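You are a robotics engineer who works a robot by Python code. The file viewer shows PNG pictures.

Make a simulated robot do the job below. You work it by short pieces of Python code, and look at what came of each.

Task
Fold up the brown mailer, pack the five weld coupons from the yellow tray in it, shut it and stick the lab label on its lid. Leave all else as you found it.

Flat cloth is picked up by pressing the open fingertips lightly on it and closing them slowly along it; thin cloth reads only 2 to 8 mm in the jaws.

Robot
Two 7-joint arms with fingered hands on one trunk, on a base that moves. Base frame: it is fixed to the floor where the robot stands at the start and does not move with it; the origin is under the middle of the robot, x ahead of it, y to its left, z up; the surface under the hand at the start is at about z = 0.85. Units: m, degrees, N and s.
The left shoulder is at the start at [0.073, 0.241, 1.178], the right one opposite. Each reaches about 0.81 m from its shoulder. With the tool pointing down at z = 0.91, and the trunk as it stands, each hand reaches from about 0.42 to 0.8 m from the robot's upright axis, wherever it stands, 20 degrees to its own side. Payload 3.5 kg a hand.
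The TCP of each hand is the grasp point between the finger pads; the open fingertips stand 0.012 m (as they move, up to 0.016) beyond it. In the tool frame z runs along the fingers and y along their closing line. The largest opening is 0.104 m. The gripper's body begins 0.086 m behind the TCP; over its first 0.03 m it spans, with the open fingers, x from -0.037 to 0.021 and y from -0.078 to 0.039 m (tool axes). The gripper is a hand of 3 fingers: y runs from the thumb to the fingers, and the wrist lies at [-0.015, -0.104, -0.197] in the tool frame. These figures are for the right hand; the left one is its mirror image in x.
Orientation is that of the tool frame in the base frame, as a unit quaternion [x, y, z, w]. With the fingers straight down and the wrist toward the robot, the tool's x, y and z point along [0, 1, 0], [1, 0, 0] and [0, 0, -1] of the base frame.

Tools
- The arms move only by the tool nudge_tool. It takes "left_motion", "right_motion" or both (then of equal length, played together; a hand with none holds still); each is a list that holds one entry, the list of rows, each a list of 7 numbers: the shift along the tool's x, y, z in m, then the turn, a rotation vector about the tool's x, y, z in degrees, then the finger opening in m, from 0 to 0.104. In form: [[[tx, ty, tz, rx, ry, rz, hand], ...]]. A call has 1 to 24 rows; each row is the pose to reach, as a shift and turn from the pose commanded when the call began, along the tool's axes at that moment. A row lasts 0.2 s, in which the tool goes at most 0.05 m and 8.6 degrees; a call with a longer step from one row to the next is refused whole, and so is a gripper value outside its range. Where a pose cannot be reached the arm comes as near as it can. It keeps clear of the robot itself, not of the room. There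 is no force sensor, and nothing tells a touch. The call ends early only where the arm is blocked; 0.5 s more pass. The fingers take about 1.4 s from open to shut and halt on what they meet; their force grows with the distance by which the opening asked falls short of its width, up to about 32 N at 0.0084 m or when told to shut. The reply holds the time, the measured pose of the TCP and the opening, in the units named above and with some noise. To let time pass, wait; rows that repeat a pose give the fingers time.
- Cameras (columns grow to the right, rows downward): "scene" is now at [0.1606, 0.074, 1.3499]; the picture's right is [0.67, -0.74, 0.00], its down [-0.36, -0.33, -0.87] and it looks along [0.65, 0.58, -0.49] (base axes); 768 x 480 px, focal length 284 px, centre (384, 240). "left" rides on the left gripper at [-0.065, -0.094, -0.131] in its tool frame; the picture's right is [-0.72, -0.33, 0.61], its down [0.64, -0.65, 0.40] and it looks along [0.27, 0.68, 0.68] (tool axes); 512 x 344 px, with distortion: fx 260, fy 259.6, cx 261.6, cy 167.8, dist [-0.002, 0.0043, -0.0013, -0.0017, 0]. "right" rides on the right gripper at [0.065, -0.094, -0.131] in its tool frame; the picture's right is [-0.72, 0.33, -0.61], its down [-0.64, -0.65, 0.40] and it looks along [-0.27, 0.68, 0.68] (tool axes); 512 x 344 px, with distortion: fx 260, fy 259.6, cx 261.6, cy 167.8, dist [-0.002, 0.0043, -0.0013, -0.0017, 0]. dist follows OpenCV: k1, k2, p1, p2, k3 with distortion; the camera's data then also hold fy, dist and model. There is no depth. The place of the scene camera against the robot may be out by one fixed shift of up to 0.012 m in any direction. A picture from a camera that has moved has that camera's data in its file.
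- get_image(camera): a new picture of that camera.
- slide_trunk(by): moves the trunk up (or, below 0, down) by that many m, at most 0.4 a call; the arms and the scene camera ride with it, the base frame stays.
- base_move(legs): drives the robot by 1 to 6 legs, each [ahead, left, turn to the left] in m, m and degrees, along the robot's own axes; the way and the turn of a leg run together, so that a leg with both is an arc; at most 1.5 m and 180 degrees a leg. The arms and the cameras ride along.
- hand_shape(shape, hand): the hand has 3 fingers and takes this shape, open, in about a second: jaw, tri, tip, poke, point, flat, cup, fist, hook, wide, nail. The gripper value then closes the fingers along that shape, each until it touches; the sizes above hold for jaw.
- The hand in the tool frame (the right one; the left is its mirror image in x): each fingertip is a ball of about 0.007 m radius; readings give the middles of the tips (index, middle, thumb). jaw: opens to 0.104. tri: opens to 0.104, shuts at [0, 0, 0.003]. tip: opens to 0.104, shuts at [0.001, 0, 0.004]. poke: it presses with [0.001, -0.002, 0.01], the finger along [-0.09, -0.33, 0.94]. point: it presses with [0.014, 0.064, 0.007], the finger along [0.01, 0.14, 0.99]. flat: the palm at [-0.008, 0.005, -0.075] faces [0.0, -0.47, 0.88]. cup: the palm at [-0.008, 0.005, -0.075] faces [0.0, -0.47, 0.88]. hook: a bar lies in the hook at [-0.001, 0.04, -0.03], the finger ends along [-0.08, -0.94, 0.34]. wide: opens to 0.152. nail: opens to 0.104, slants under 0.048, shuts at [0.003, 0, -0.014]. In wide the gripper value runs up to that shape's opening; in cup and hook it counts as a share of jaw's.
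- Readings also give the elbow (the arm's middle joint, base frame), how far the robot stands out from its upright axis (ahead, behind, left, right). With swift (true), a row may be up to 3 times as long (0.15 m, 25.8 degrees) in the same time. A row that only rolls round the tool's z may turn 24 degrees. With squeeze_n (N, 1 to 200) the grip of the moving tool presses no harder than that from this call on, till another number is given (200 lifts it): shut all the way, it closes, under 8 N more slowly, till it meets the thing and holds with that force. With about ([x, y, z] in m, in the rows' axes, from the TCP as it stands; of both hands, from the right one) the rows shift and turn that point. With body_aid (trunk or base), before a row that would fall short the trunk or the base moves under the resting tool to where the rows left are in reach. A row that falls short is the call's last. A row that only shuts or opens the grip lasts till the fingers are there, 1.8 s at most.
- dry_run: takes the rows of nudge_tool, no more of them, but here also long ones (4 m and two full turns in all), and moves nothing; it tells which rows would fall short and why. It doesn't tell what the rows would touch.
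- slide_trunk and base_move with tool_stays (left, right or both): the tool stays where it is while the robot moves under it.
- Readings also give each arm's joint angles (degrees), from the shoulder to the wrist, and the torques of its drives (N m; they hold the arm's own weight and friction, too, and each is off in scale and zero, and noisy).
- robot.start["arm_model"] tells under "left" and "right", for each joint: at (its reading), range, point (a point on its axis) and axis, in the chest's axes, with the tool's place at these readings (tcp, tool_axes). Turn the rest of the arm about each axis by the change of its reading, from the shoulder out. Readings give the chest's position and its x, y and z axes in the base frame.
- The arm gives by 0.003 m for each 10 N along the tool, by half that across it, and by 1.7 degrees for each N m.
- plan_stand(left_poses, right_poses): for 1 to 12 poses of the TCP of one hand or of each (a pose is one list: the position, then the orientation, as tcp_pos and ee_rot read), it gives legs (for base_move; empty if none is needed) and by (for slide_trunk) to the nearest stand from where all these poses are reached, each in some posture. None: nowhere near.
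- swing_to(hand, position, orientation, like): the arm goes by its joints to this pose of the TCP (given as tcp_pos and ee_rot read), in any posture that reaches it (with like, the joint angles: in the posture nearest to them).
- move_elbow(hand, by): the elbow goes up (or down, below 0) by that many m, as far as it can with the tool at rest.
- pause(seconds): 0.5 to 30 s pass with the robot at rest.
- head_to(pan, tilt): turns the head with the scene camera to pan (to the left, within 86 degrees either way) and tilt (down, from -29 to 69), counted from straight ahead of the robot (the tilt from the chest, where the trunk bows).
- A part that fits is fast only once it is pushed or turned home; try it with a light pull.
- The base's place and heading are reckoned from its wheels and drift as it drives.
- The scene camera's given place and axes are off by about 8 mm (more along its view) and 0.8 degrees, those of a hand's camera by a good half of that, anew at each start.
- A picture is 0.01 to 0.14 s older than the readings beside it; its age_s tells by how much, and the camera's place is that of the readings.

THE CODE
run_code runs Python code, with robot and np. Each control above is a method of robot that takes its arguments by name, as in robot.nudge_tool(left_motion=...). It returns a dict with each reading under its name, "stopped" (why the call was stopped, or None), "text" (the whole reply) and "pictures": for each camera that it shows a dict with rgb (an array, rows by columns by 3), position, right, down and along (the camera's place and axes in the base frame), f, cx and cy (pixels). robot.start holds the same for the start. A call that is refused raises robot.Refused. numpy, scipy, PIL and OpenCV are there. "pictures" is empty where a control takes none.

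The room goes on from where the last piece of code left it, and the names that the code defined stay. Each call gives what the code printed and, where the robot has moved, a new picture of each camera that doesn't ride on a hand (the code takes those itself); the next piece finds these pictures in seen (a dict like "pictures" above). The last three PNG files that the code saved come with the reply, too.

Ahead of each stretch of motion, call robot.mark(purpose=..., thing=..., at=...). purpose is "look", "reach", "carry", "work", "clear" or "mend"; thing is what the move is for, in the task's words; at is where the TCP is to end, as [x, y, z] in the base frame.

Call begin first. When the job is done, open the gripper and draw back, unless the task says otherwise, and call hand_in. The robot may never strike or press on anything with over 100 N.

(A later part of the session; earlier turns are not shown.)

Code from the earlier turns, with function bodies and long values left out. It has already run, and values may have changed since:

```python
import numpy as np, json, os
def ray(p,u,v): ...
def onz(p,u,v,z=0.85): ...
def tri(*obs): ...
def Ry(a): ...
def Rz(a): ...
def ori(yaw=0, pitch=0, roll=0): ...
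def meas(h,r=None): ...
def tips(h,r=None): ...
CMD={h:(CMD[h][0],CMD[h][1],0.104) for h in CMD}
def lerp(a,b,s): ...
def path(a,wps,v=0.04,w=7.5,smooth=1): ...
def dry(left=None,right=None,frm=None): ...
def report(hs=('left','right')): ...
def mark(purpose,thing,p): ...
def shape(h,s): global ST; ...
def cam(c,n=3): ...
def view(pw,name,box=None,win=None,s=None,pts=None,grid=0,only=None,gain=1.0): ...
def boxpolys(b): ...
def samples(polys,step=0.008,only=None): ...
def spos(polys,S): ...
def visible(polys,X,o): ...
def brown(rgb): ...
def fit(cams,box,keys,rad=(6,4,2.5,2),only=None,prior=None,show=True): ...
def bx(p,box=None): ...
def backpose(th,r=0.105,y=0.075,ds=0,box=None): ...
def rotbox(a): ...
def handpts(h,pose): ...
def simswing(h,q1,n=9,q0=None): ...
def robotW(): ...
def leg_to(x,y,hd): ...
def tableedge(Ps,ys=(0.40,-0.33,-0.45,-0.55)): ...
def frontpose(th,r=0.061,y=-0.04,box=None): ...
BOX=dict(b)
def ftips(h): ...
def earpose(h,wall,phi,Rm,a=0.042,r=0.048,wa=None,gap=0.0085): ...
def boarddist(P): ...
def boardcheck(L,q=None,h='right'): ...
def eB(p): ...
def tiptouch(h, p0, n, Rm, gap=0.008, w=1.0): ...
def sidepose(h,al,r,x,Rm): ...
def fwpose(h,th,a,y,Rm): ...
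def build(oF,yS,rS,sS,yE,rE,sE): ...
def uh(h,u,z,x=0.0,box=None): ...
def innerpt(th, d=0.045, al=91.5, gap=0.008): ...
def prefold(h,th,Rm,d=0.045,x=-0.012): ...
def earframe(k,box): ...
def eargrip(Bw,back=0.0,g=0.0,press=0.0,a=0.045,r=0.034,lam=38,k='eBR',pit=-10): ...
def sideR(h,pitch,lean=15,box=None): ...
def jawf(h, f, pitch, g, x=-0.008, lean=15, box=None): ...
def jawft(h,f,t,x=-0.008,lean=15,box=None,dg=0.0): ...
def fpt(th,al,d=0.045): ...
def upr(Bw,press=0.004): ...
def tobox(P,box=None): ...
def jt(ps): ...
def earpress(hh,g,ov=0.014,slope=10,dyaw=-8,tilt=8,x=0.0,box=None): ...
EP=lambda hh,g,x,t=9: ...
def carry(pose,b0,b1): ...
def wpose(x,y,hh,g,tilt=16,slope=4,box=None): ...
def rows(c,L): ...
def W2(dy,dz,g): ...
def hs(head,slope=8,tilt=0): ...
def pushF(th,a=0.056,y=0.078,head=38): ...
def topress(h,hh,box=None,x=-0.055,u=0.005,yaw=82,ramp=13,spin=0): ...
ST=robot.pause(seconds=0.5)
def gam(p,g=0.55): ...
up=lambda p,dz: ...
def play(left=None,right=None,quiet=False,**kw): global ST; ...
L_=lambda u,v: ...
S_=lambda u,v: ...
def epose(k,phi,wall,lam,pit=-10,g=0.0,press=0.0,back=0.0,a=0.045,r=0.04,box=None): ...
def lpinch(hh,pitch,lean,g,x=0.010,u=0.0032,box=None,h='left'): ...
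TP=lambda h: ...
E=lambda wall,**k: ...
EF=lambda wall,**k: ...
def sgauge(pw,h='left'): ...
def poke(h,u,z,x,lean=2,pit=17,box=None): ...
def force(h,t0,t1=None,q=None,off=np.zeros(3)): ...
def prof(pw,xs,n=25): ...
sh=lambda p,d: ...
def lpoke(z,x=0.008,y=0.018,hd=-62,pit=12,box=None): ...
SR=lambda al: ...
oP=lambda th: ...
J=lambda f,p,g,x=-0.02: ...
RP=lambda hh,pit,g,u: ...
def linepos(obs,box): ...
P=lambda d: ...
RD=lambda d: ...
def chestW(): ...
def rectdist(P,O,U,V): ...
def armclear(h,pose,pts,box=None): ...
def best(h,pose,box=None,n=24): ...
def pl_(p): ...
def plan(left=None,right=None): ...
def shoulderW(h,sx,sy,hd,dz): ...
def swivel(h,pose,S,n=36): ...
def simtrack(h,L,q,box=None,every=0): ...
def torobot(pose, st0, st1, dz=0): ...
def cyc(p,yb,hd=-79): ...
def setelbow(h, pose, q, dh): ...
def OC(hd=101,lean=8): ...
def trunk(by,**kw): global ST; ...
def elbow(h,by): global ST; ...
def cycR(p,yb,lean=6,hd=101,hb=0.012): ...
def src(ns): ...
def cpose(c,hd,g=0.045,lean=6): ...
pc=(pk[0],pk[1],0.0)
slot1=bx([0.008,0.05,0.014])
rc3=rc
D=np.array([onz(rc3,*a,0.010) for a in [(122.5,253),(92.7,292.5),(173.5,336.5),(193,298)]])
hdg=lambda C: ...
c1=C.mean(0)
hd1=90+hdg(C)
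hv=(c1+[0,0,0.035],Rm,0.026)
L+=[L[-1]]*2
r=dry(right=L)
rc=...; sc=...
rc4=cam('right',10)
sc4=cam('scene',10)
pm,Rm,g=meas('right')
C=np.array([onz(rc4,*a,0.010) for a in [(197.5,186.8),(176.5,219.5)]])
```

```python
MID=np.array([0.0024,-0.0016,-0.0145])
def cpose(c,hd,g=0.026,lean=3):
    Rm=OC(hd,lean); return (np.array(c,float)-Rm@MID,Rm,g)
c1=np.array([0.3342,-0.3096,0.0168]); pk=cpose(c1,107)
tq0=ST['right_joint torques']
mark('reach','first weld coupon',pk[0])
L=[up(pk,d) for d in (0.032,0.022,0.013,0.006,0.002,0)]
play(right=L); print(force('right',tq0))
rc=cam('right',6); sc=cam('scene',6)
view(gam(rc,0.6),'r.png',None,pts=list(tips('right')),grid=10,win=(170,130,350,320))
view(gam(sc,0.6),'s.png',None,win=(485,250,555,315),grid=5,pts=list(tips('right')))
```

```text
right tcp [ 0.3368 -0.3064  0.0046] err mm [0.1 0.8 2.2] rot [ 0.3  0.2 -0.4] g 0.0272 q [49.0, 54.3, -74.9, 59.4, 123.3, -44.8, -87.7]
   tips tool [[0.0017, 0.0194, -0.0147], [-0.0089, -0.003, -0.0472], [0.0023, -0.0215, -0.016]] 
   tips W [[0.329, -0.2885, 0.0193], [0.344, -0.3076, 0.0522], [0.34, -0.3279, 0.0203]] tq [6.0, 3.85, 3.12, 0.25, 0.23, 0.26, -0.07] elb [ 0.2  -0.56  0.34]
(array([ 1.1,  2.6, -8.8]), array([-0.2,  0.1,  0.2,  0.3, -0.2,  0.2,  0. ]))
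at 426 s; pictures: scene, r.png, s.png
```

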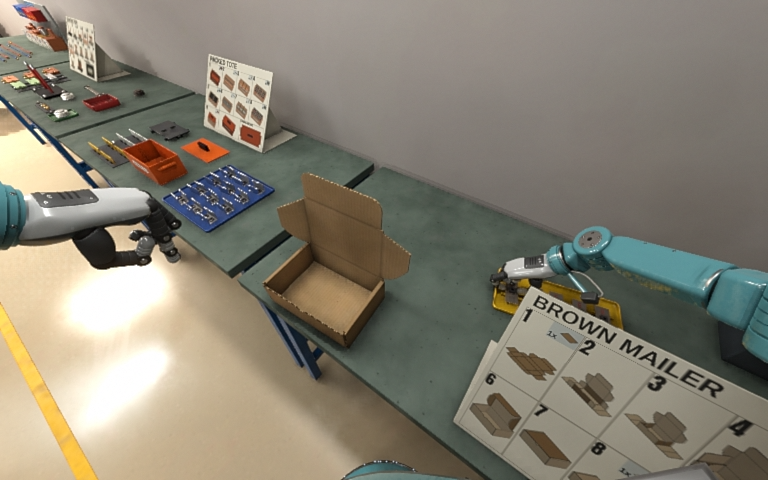

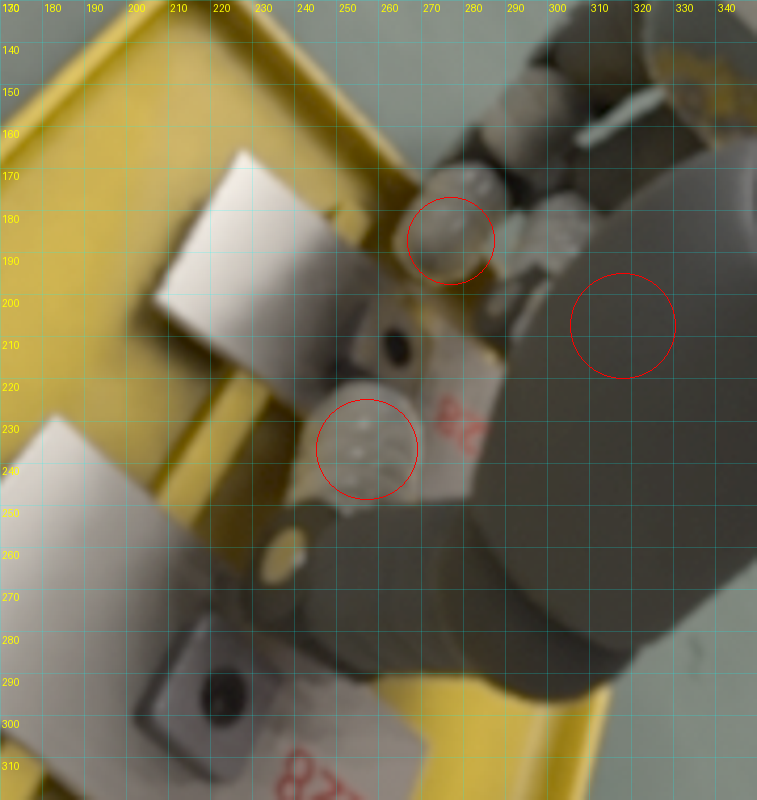

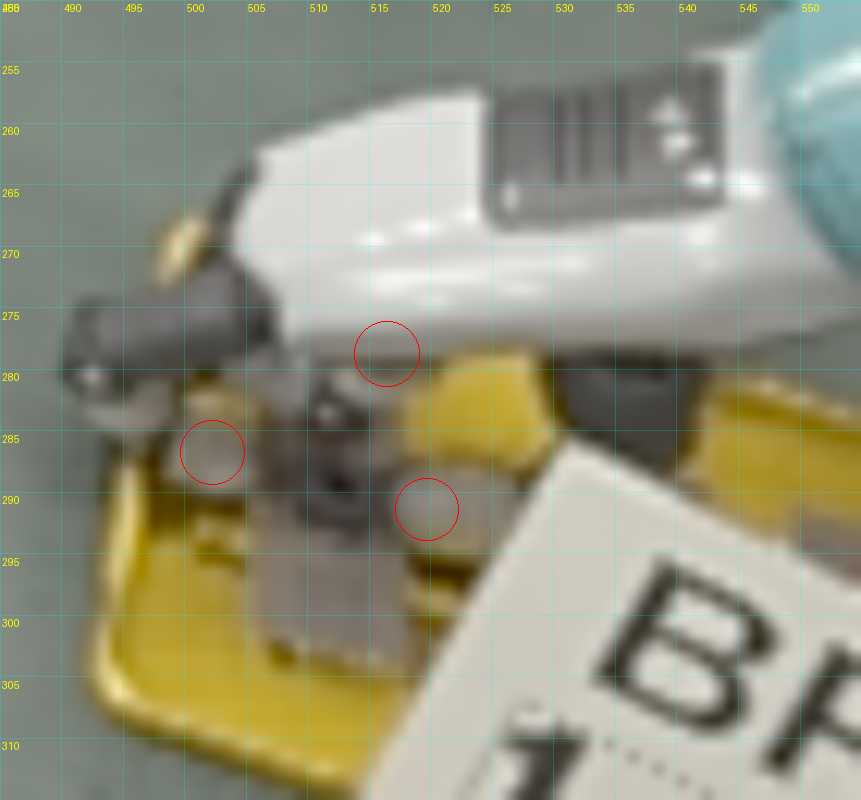

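```python
pc=(pk[0],pk[1],0.0)
play(right=[pc]*4,squeeze_n=5); print(force('right',tq0))
rc=cam('right',6); sc=cam('scene',6)
view(gam(rc,0.6),'r.png',None,pts=list(tips('right')),grid=10,win=(170,130,350,320))
view(gam(sc,0.6),'s.png',None,win=(485,250,555,315),grid=5,pts=list(tips('right')))
```

```text
right tcp [ 0.3374 -0.305   0.0039] err mm [0.7 2.2 1.5] rot [ 0.5  0.2 -0.3] g 0.0202 q [49.1, 54.2, -74.8, 59.2, 123.4, -45.0, -87.9]
   tips tool [[0.0025, 0.0174, -0.0136], [-0.0091, -0.0029, -0.0509], [0.0016, -0.0164, -0.0168]] 
   tips W [[0.3294, -0.2894, 0.0175], [0.3445, -0.3064, 0.0552], [0.3398, -0.3215, 0.0204]] tq [5.61, 4.46, 2.31, 0.0, 0.15, -0.2, 0.04] elb [ 0.2  -0.56  0.35]
(array([ 0.1,  0.8, -8.1]), array([-0.5,  0.2,  0.6,  0.4, -0.3,  0.3, -0. ]))
at 428 s; pictures: scene, r.png, s.png
```

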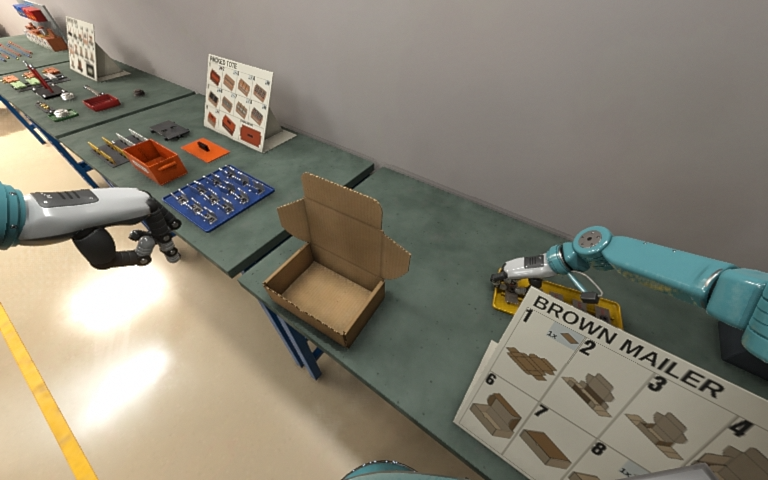

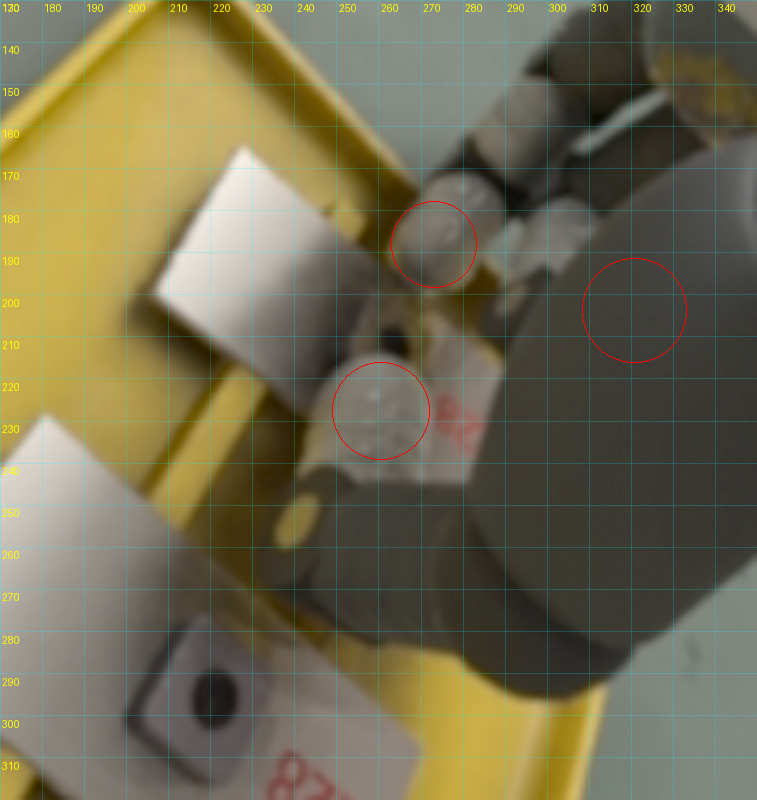

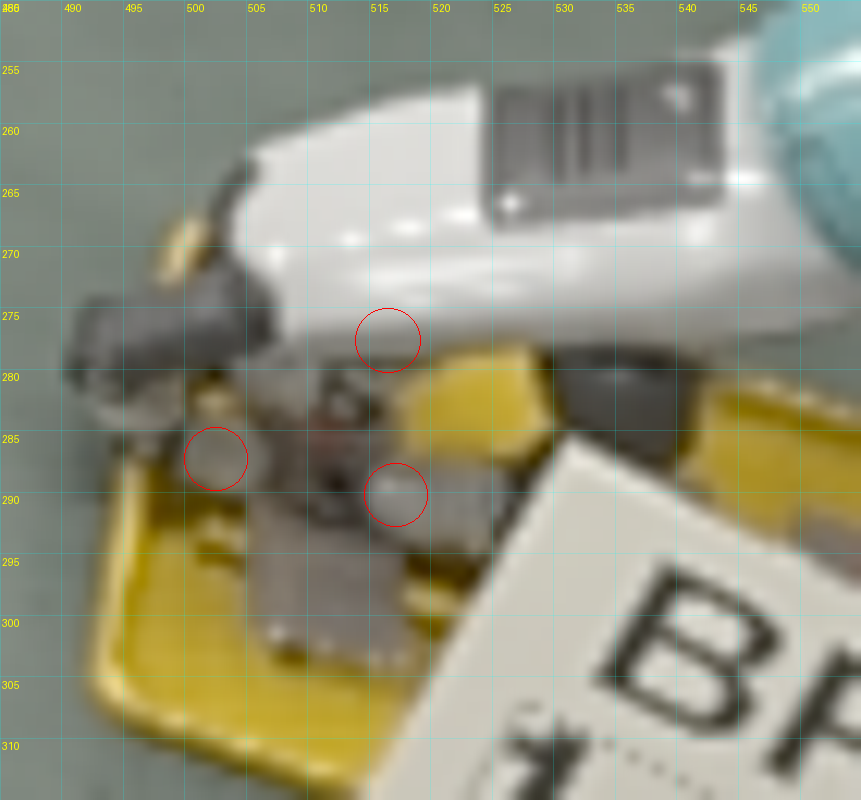

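```python
mark('carry','first weld coupon',slot1)
L=[up(pc,d) for d in (0.003,0.008,0.016,0.024,0.032)]
play(right=L)
rc=cam('right',6); sc=cam('scene',6)
view(gam(rc,0.6),'r.png',None,pts=list(tips('right')),grid=10,win=(150,130,350,320))
view(gam(sc,0.6),'s.png',None,win=(485,245,555,315),grid=5,pts=list(tips('right')))
```

```text
right tcp [ 0.3374 -0.3068  0.0336] err mm [ 0.7  0.3 -0.8] rot [ 0.4  0.2 -0.2] g 0.001 q [52.7, 58.4, -77.8, 66.1, 122.5, -44.5, -83.0]
   tips tool [[0.0035, 0.0062, -0.0136], [-0.009, -0.004, -0.0471], [0.0017, -0.0101, -0.0152]] 
   tips W [[0.3316, -0.3022, 0.047], [0.345, -0.3091, 0.0811], [0.338, -0.3173, 0.0486]] tq [6.99, 4.92, 4.95, 0.7, 0.53, -0.1, -0.01] elb [ 0.2  -0.58  0.37]
at 429 s; pictures: scene, r.png, s.png
```

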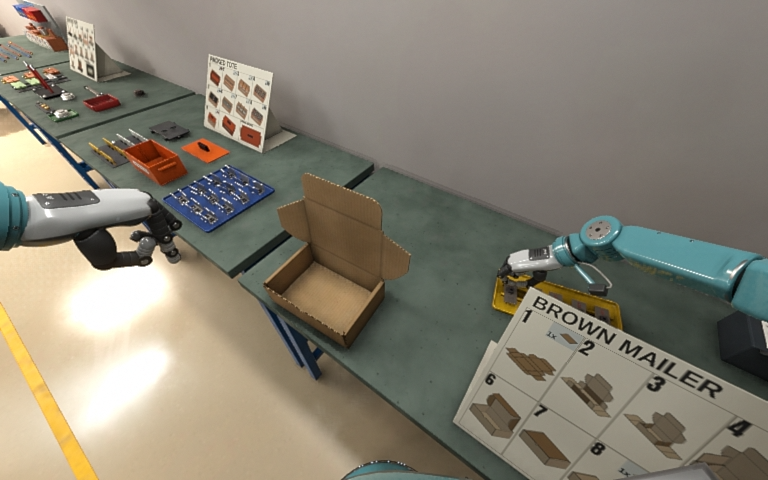

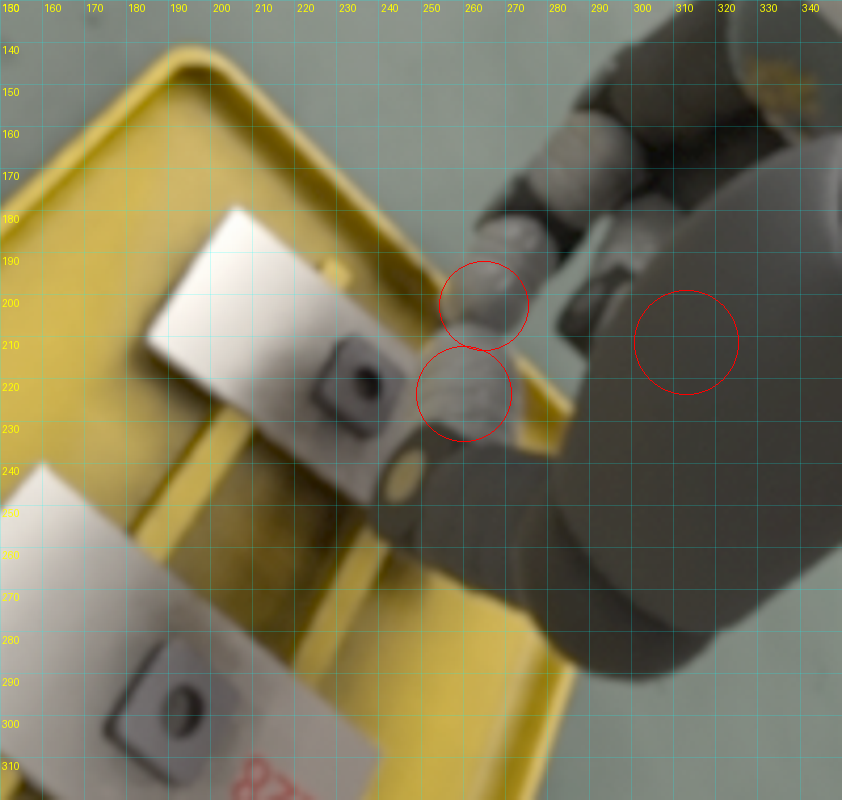

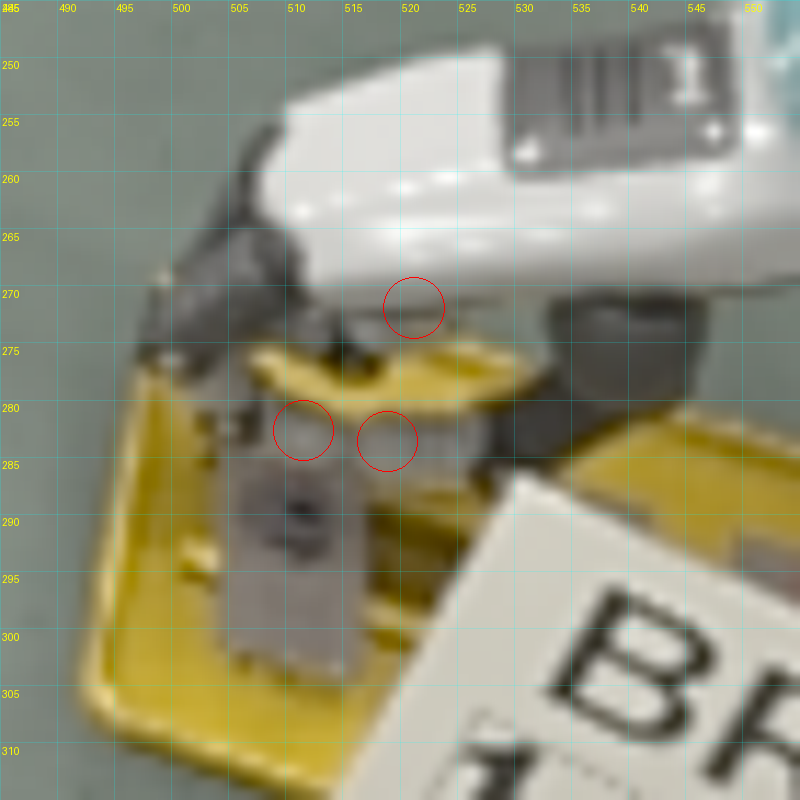

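```python
rc5=rc
for z in (0.010,0.012):
    C=np.array([onz(rc5,*a,z) for a in [(206,178.5),(184.5,210.5)]]); d=C[0]-C[1]; print(C.mean(0),np.linalg.norm(d),np.degrees(np.arctan2(d[1],d[0])),'long',onz(rc5,238,250,z)-C[1])
nut=onz(rc5,237.5,221.3,0.0175); print(nut,onz(rc5,193.5,299,0.0175))
hd1=107
c1=np.array([nut[0]-0.0004,nut[1]-0.0022,0.0198]); pk=cpose(c1,hd1,0.021)
mark('mend','first weld coupon',pk[0])
L=[up(pk,d) for d in (0.026,0.021,0.016,0.011,0.006,0.003,0.001,0)]
play(right=L); print(force('right',tq0))
rc=cam('right',6); sc=cam('scene',6)
view(gam(rc,0.6),'r.png',None,pts=list(tips('right')),grid=10,win=(190,140,330,290))
view(gam(sc,0.6),'s.png',None,win=(485,250,555,315),grid=5,pts=list(tips('right')))
```

```text
[ 0.30177397 -0.31577644  0.01      ] 0.030548554198355195 107.45172829241571 long [0.04580767 0.01528371 0.        ]
[ 0.30170009 -0.31710502  0.012     ] 0.030156968098128074 107.45172829241577 long [0.04522048 0.01508779 0.        ]
[ 0.33503477 -0.30634689  0.0175    ] [ 0.34847447 -0.36235182  0.0175    ]
right tcp [ 0.3368 -0.3045  0.0052] err mm [-0.4  1.6 -0.2] rot [ 0.4  0.2 -0.2] g 0.0206 q [49.6, 54.1, -75.8, 59.2, 124.1, -44.8, -88.1]
   tips tool [[0.0019, 0.0172, -0.013], [-0.0088, -0.0034, -0.0469], [0.0019, -0.018, -0.0144]] 
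   tips W [[0.3294, -0.2889, 0.0182], [0.344, -0.3063, 0.0525], [0.3395, -0.3226, 0.0194]] tq [6.96, 4.93, 3.99, 0.14, 0.41, 0.05, -0.03] elb [ 0.2  -0.56  0.35]
(array([ 0.9,  1.1, -5. ]), array([-0.1,  0.1,  0.1,  0.4, -0.3,  0.3,  0. ]))
at 431 s; pictures: scene, r.png, s.png
```

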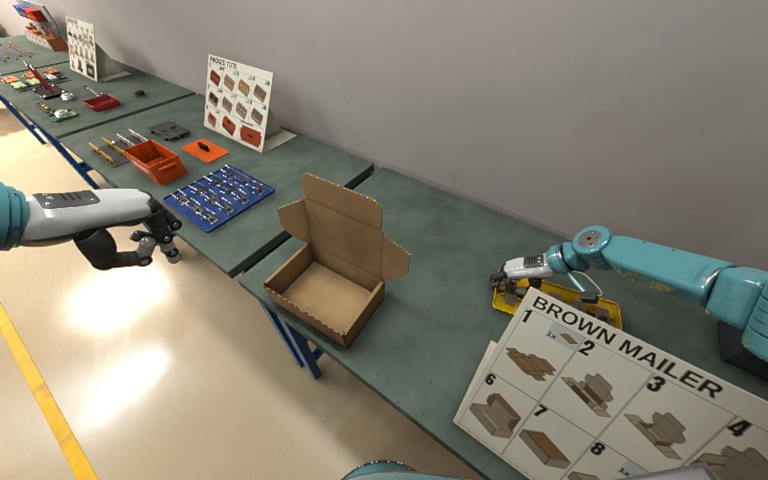

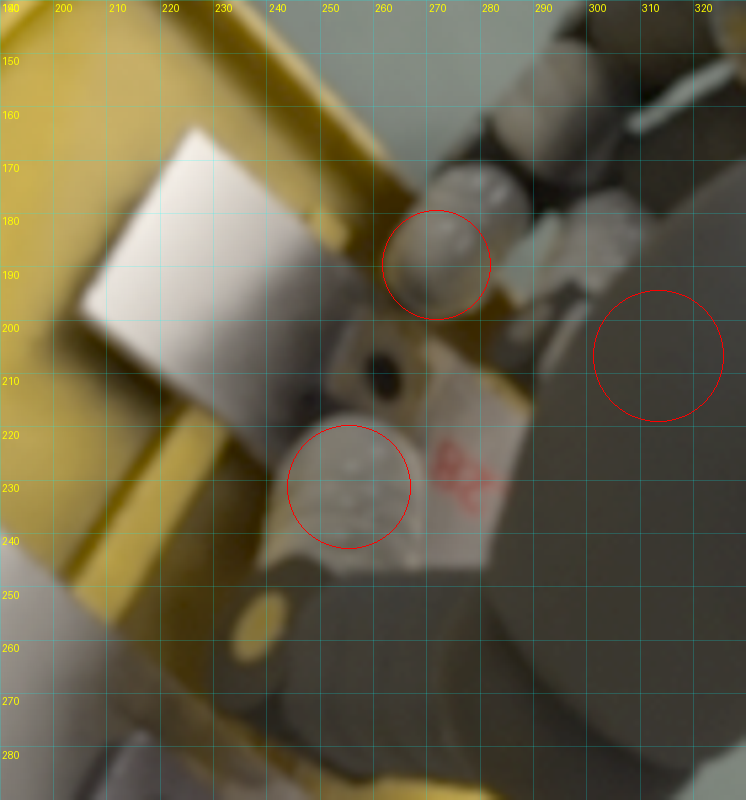

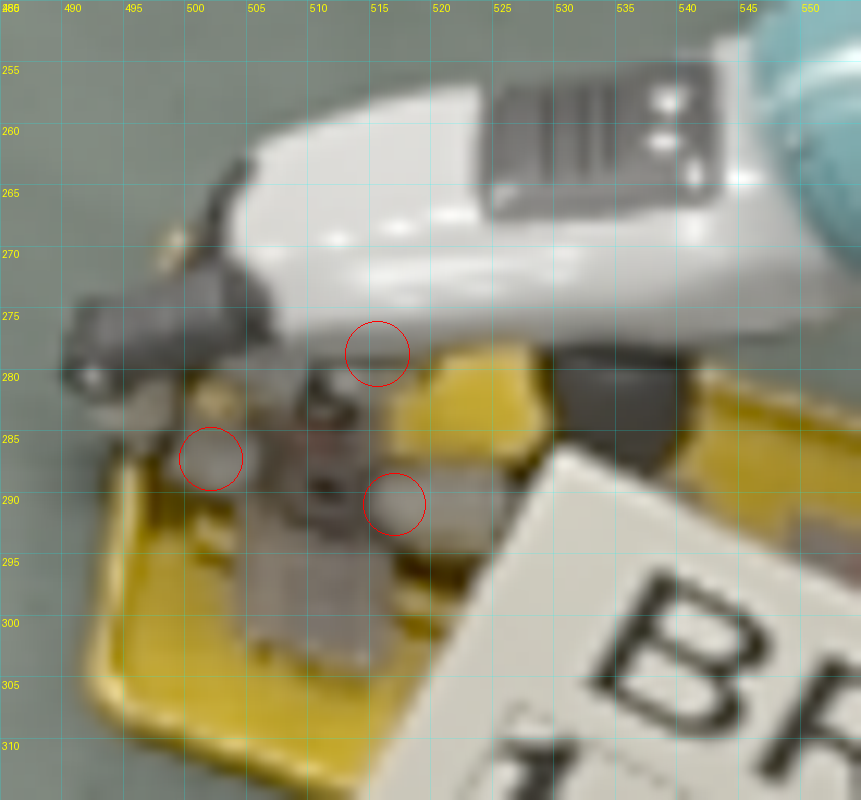

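```python
dvec=np.array([np.cos(np.radians(hd1)),np.sin(np.radians(hd1)),0])
pk2=(pk[0]-0.0012*dvec,pk[1],0.0165)
L=[up((pk[0],pk[1],0.021),0.003),up(pk2,0.003),up(pk2,0.003),up(pk2,0.001),up(pk2,-0.0003)]
play(right=L); print(force('right',tq0))
rcA=cam('right',6)
pc=(pk2[0]+[0,0,-0.0003],pk2[1],0.0)
play(right=[pc]*6,squeeze_n=6); print(force('right',tq0))
rc=cam('right',6); sc=cam('scene',6)
view(gam(rcA,0.6),'r0.png',None,grid=10,win=(190,140,330,290))
view(gam(rc,0.6),'r.png',None,pts=list(tips('right')),grid=10,win=(190,140,330,290))
view(gam(sc,0.6),'s.png',None,win=(485,250,555,315),grid=5,pts=list(tips('right')))
```

```text
right tcp [ 0.3381 -0.3061  0.0065] err mm [0.6 1.1 1.4] rot [ 0.4  0.2 -0.2] g 0.0167 q [49.5, 54.2, -75.6, 59.0, 124.1, -45.0, -88.3]
   tips tool [[0.0036, 0.0146, -0.0138], [-0.0091, -0.0046, -0.0473], [0.0021, -0.016, -0.0143]] 
   tips W [[0.3298, -0.2935, 0.0202], [0.3459, -0.3089, 0.0542], [0.3401, -0.3224, 0.0206]] tq [7.09, 5.36, 3.16, 1.16, 0.26, -0.03, 0.08] elb [ 0.2  -0.56  0.35]
(array([-1.3, -0.4, -2.6]), array([-0.4, -0.1,  0.7, -0.2,  0. , -0.2,  0. ]))
right tcp [ 0.3362 -0.3065  0.0074] err mm [-1.3  0.7  2.3] rot [ 0.5  0.3 -0.2] g 0.0099 q [49.4, 54.3, -75.5, 59.2, 124.1, -44.9, -88.2]
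   tips tool [[0.0026, 0.0111, -0.0132], [-0.0092, -0.004, -0.0556], [0.0033, -0.0137, -0.0144]] 
   tips W [[0.3299, -0.297, 0.0206], [0.3437, -0.3091, 0.0633], [0.3364, -0.321, 0.0215]] tq [6.35, 5.41, 3.1, 0.15, 0.16, -0.13, 0.02] elb [ 0.2  -0.56  0.35]
(array([ 0. , -0.3, -5.1]), array([-0.3,  0.1,  0.4,  0.2, -0.2,  0.2,  0. ]))
at 434 s; pictures: scene, r0.png, r.png, s.png
```

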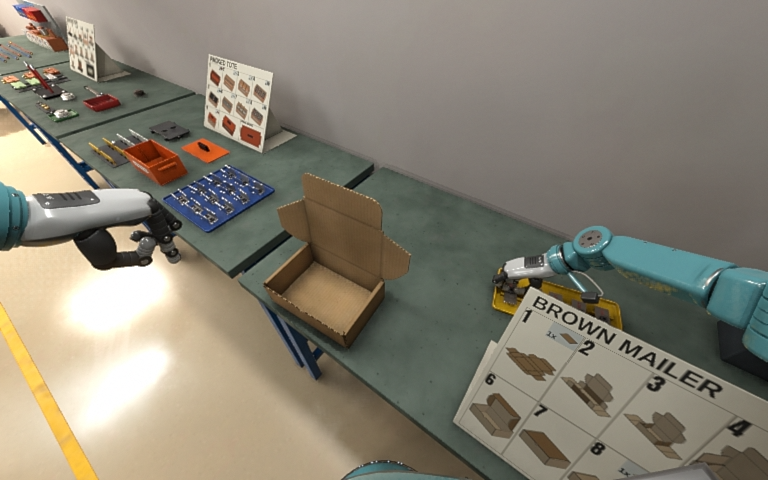

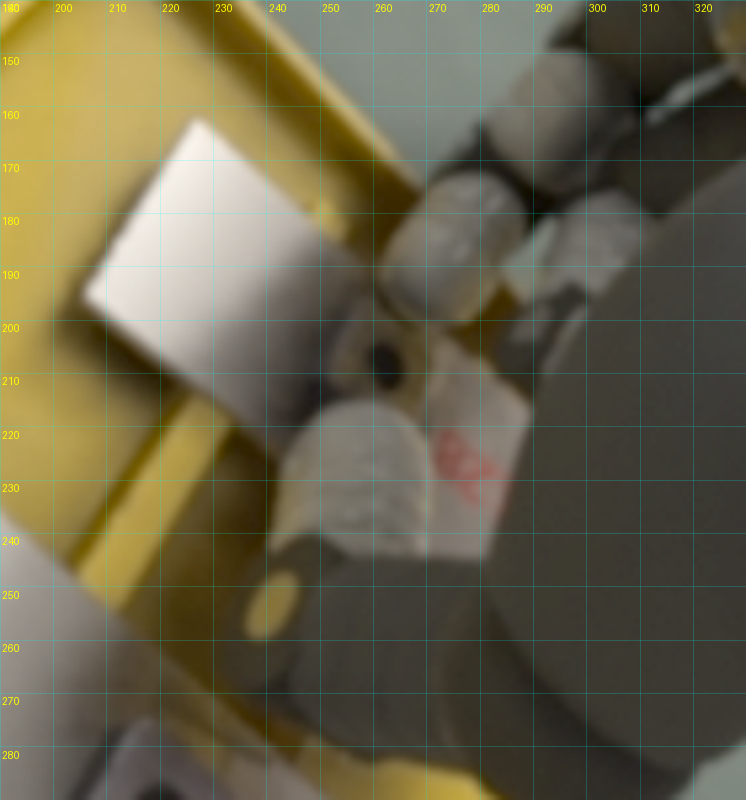

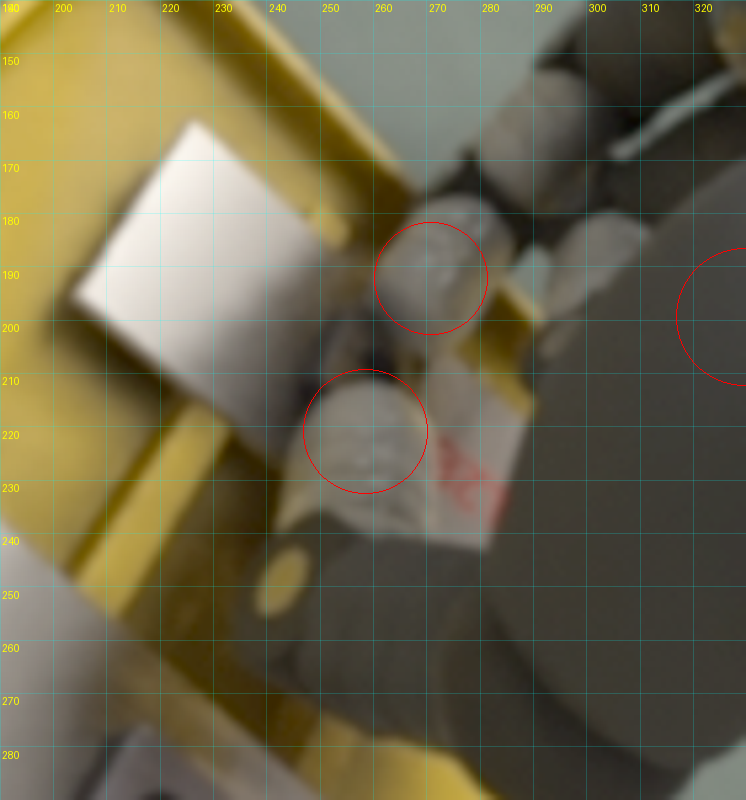

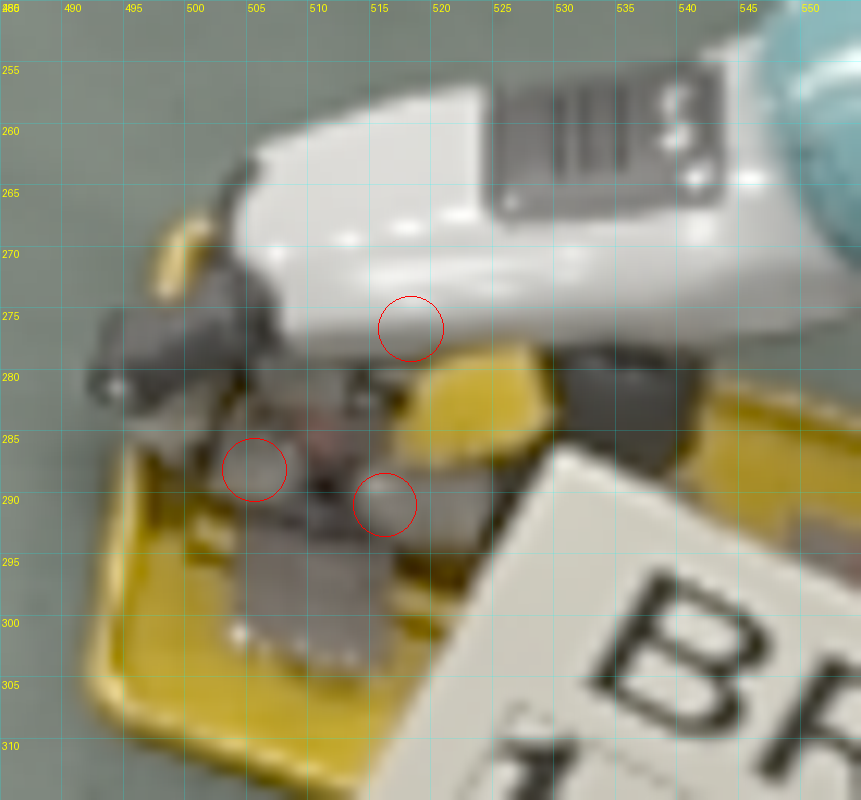

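```python
mark('carry','first weld coupon',slot1)
L=[up(pc,d) for d in (0.002,0.004,0.006,0.009,0.013,0.018)]
play(right=L)
rc=cam('right',6); sc=cam('scene',6)
view(gam(rc,0.6),'r.png',None,pts=list(tips('right')),grid=10,win=(170,130,350,320))
view(gam(sc,0.6),'s.png',None,win=(485,250,555,315),grid=5,pts=list(tips('right')))
```

```text
right tcp [ 0.3378 -0.3046  0.0219] err mm [ 0.2  2.7 -1.2] rot [ 0.3  0.3 -0.2] g 0.0092 q [50.8, 56.6, -75.9, 63.2, 122.3, -44.9, -84.8]
   tips tool [[0.003, 0.0106, -0.013], [-0.0092, -0.0031, -0.0579], [0.0033, -0.0137, -0.0144]] 
   tips W [[0.3313, -0.2956, 0.0348], [0.3449, -0.3061, 0.0802], [0.3379, -0.3189, 0.036]] tq [8.03, 5.57, 4.55, 0.79, 0.45, -0.04, 0.19] elb [ 0.2  -0.57  0.36]
at 436 s; pictures: scene, r.png, s.png
```

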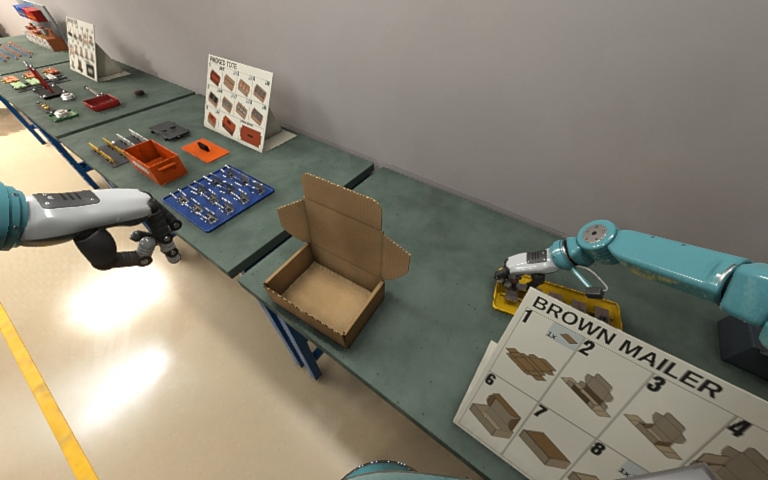

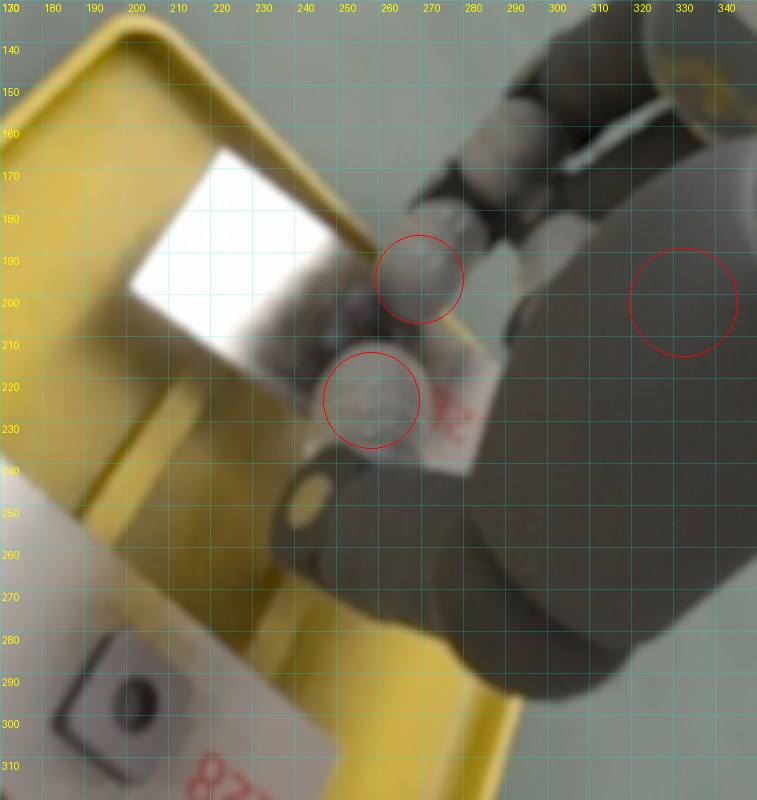

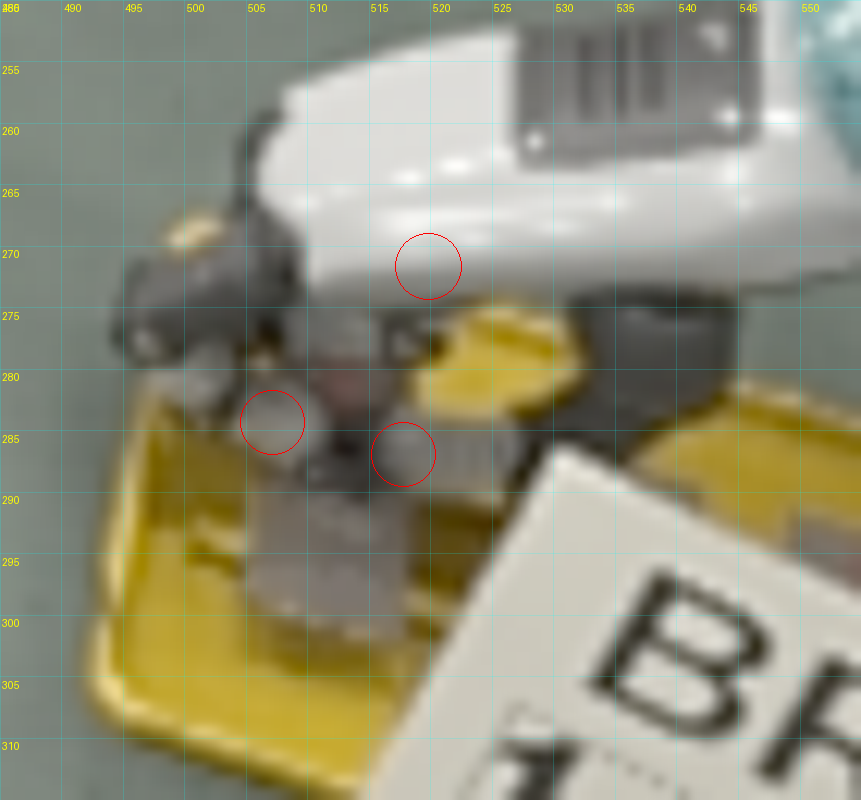

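```python
pm,Rm,g=meas('right')
def ontool(p,u,v,x):
    o,d=ray(p,u,v); o=Rm.T@(o-pm); d=Rm.T@d; return np.round(o+d*(x-o[0])/d[0],4)
view(gam(sc,0.6),'s.png',None,win=(485,225,625,315),grid=5)
for n,u,v,x in [('PIP cap',496.3,277.5,0.012),('PIP outer',494,276,0.005),('thumb outer hi',544.5,275,0.0),('thumb outer lo',543,282,0.0),('IP outer',534,288,0.003),('knuckle',506,266,0.01)]: print(n,ontool(sc,u,v,x))
def slotpose(yb,xb=0.008,pitch=0,lean=3,g=0.0,hb=0.0165):
    Rm=Rz(BOX['yaw'])@Ry(-lean)@ori(90,pitch); return (bx([xb,yb,hb])-Rm@MID,Rm,g)
def carrypath(p0,sl,k=0,v=0.04):
    ob=slotpose(0)[1]; g=p0[2]; oc=p0[1]; p=p0[0]
    way=[(np.array([p[0],p[1],0.07]),oc,g),(np.array([p[0]-0.02,p[1]+0.05,0.16+0.02*k]),oc,g),(np.array([0.2,-0.215-0.06*k,0.215+0.04*k]),lerp((p,oc,g),(p,ob,g),0.5)[1],g),(bx([0.0,-0.16,0.19]),ob,g),(sl[0]+[-0.008,-0.03,0.125],sl[1],g),(sl[0]+[0,-0.004,0.05],sl[1],g)]
    return path(p0,way,v=v,smooth=2)
sl=slotpose(0.058,pitch=12)
L=carrypath(CMD['right'],sl); print(len(L))
print(simtrack('right',L+[sl],np.array(ST['right_joint angles'],float),BOX,1))
r=dry(right=L+[sl])
```

```text
PIP cap [ 0.012   0.0436 -0.0406]
PIP outer [ 0.005   0.0478 -0.0348]
thumb outer hi [-0.     -0.0486 -0.0792]
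thumb outer lo [ 0.     -0.0556 -0.0535]
IP outer [ 0.003  -0.0463 -0.0266]
knuckle [ 0.01    0.0364 -0.0887]
22
    0 [ 0.34 -0.31  0.05] [ 53  60 -77  68 120 -45 -80] elb [ 0.2  -0.58  0.38] 0.063 0.224 0.0
    1 [ 0.34 -0.3   0.07] [ 56  62 -78  73 118 -46 -75] elb [ 0.2  -0.59  0.39] 0.076 0.218 0.0
    2 [ 0.33 -0.29  0.1 ] [ 60  64 -79  78 115 -47 -69] elb [ 0.21 -0.59  0.4 ] 0.089 0.206 0.0
    3 [ 0.32 -0.27  0.13] [ 64  64 -79  82 112 -48 -62] elb [ 0.21 -0.59  0.41] 0.09 0.189 0.0
    4 [ 0.31 -0.26  0.15] [ 67  65 -80  88 108 -49 -55] elb [ 0.21 -0.59  0.42] 0.078 0.168 0.0
    5 [ 0.29 -0.25  0.17] [ 70  66 -81  95 103 -48 -45] elb [ 0.21 -0.6   0.43] 0.061 0.143 0.0
    6 [ 0.26 -0.24  0.19] [ 72  67 -82 103  96 -46 -33] elb [ 0.21 -0.6   0.44] 0.046 0.116 0.0
    7 [ 0.23 -0.22  0.2 ] [ 74  67 -83 110  89 -46 -21] elb [ 0.21 -0.6   0.44] 0.043 0.089 0.0
    8 [ 0.2  -0.21  0.21] [ 75  65 -84 115  81 -47  -9] elb [ 0.21 -0.59  0.44] 0.053 0.064 0.0
    9 [ 0.17 -0.19  0.21] [ 76  62 -85 119  74 -48   2] elb [ 0.22 -0.57  0.44] 0.07 0.039 0.0
    10 [ 0.15 -0.17  0.2 ] [ 75  57 -86 121  66 -50  13] elb [ 0.22 -0.55  0.43] 0.092 0.019 0.0
    11 [ 0.12 -0.15  0.2 ] [ 75  52 -86 122  59 -53  22] elb [ 0.22 -0.52  0.42] 0.098 0.014 0.0
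    12 [ 0.1  -0.13  0.19] [ 74  46 -86 122  54 -56  29] elb [ 0.22 -0.49  0.41] 0.093 0.026 0.0
    13 [ 0.08 -0.11  0.19] [ 73  40 -86 119  50 -59  34] elb [ 0.22 -0.46  0.4 ] 0.087 0.041 0.0
    14 [ 0.07 -0.08  0.18] [ 71  35 -87 115  46 -57  35] elb [ 0.21 -0.44  0.39] 0.076 0.048 0.0
    15 [ 0.06 -0.05  0.17] [ 70  30 -87 108  44 -54  35] elb [ 0.2  -0.42  0.38] 0.065 0.047 0.0
    16 [ 0.06 -0.02  0.16] [ 69  25 -87 101  43 -51  34] elb [ 0.19 -0.39  0.37] 0.054 0.046 0.0
    17 [0.06 0.02 0.15] [ 68  20 -87  93  42 -47  32] elb [ 0.18 -0.37  0.36] 0.044 0.038 0.0
    18 [0.06 0.05 0.14] [ 67  15 -87  85  41 -42  30] elb [ 0.16 -0.35  0.35] 0.036 0.029 0.0
    19 [0.06 0.07 0.12] [ 66  11 -87  75  41 -36  28] elb [ 0.14 -0.34  0.35] 0.03 0.02 0.0
    20 [0.06 0.09 0.09] [ 64   5 -89  64  44 -30  24] elb [ 0.12 -0.32  0.34] 0.034 0.02 0.0002
    21 [0.06 0.11 0.05] [ 63  -2 -93  48  53 -21  15] elb [ 0.09 -0.29  0.33] 0.051 0.02 0.0
    22 [0.06 0.11 0.  ] [ 58 -14 -92  21  93 -14 -31] elb [ 0.03 -0.27  0.32] 0.1 0.017 0.0001
(array([ 57.70031104, -13.69585539, -91.75188006,  21.24264909,  92.8682748 , -13.50146414, -31.2994558 ]), {'err': 0.0, 'mg': 9.304, 'bd': 0.03, 'ld': 0.014, 'q4': 21.243})
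every row is in reach
right fingertips at the last pose, as now bent (base frame): [[0.172, 0.708, 0.869], [0.191, 0.692, 0.911], [0.183, 0.686, 0.866]]
at 436 s; pictures: scene, s.png
```

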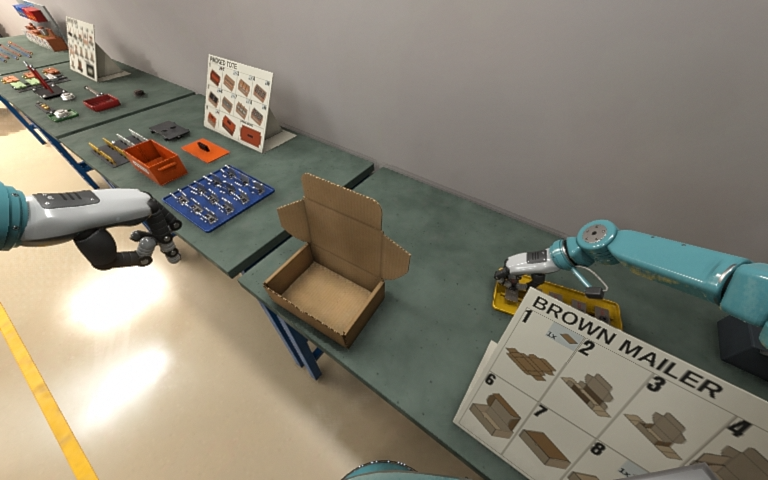

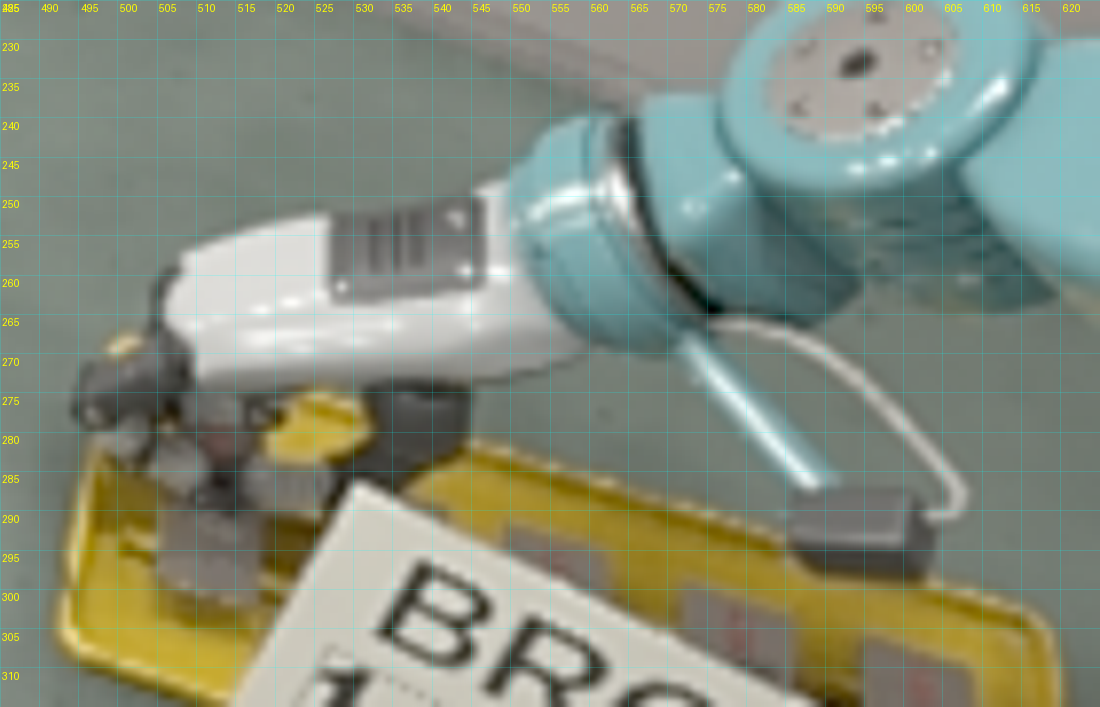

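```python
def carrypath(p0,sl,k=0,v=0.04):
    ob=slotpose(0,lean=0)[1]; g=p0[2]; oc=p0[1]; p=p0[0]
    way=[(np.array([p[0],p[1],0.07]),oc,g),(np.array([p[0]-0.02,p[1]+0.045,0.165+0.02*k]),oc,g),(np.array([0.18,-0.215-0.06*k,0.21+0.04*k]),lerp((p,oc,g),(p,ob,g),0.6)[1],g),(bx([-0.008,-0.17,0.19]),ob,g),(sl[0]+[-0.006,-0.035,0.125],sl[1],g),(sl[0]+[0,-0.008,0.065],sl[1],g),(sl[0]+[0,-0.003,0.03],sl[1],g)]
    return path(p0,way,v=v,smooth=2)
sl=slotpose(0.045,xb=0.006,pitch=6,lean=0)
L=carrypath(CMD['right'],sl); print(len(L))
print(simtrack('right',L+[sl],np.array(ST['right_joint angles'],float),BOX,4))
r=dry(right=L+[sl])
if 'every row' in r['text']:
    mark('carry','first weld coupon',sl[0])
    play(right=L)
    rc=cam('right',6); sc=cam('scene',6)
    view(gam(rc,0.6),'r.png',BOX,pts=list(tips('right')))
    view(gam(sc,0.6),'s.png',BOX,win=(240,150,460,360),pts=list(tips('right')))
```

```text
21
    0 [ 0.34 -0.31  0.05] [ 53  60 -77  68 120 -45 -80] elb [ 0.2  -0.58  0.38] 0.063 0.224 0.0
    4 [ 0.31 -0.26  0.16] [ 67  66 -80  89 108 -49 -55] elb [ 0.21 -0.6   0.42] 0.077 0.17 0.0
    8 [ 0.18 -0.21  0.2 ] [ 75  65 -85 118  79 -47  -3] elb [ 0.21 -0.59  0.44] 0.057 0.057 0.0
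    12 [ 0.07 -0.12  0.19] [ 72  41 -86 120  52 -57  34] elb [ 0.22 -0.47  0.4 ] 0.085 0.043 0.0
    16 [0.06 0.02 0.14] [ 69  18 -87  87  49 -46  28] elb [ 0.17 -0.36  0.36] 0.046 0.029 0.0
    20 [0.06 0.09 0.03] [ 62  -4 -90  42  66 -26   1] elb [ 0.08 -0.29  0.33] 0.06 0.013 0.0
    21 [0.06 0.1  0.  ] [ 58 -12 -86  24  81 -22 -22] elb [ 0.04 -0.27  0.32] 0.095 0.012 0.0001
(array([ 58.05367132, -12.39370619, -85.79762944,  23.96926   ,  80.89040143, -22.48443794, -22.36433866]), {'err': 0.0, 'mg': 10.606, 'bd': 0.039, 'ld': 0.012, 'q4': 23.969})
every row is in reach
right fingertips at the last pose, as now bent (base frame): [[0.176, 0.696, 0.868], [0.195, 0.684, 0.911], [0.187, 0.673, 0.867]]
right tcp [0.0619 0.0931 0.0321] err mm [-0.2  0.5 -0.1] rot [0.3 0.1 0.2] g 0.0083 q [62.4, -4.2, -91.7, 42.4, 66.8, -25.3, 1.7]
   tips tool [[0.0041, 0.0099, -0.0136], [-0.0092, -0.0031, -0.0579], [0.0024, -0.0142, -0.0136]] 
   tips W [[0.0572, 0.1011, 0.0467], [0.0718, 0.0844, 0.0893], [0.0606, 0.0773, 0.0441]] tq [10.48, -2.88, 3.72, 1.92, 0.1, 0.88, 0.11] elb [ 0.08 -0.28  0.33]
at 441 s; pictures: scene, r.png, s.png
```

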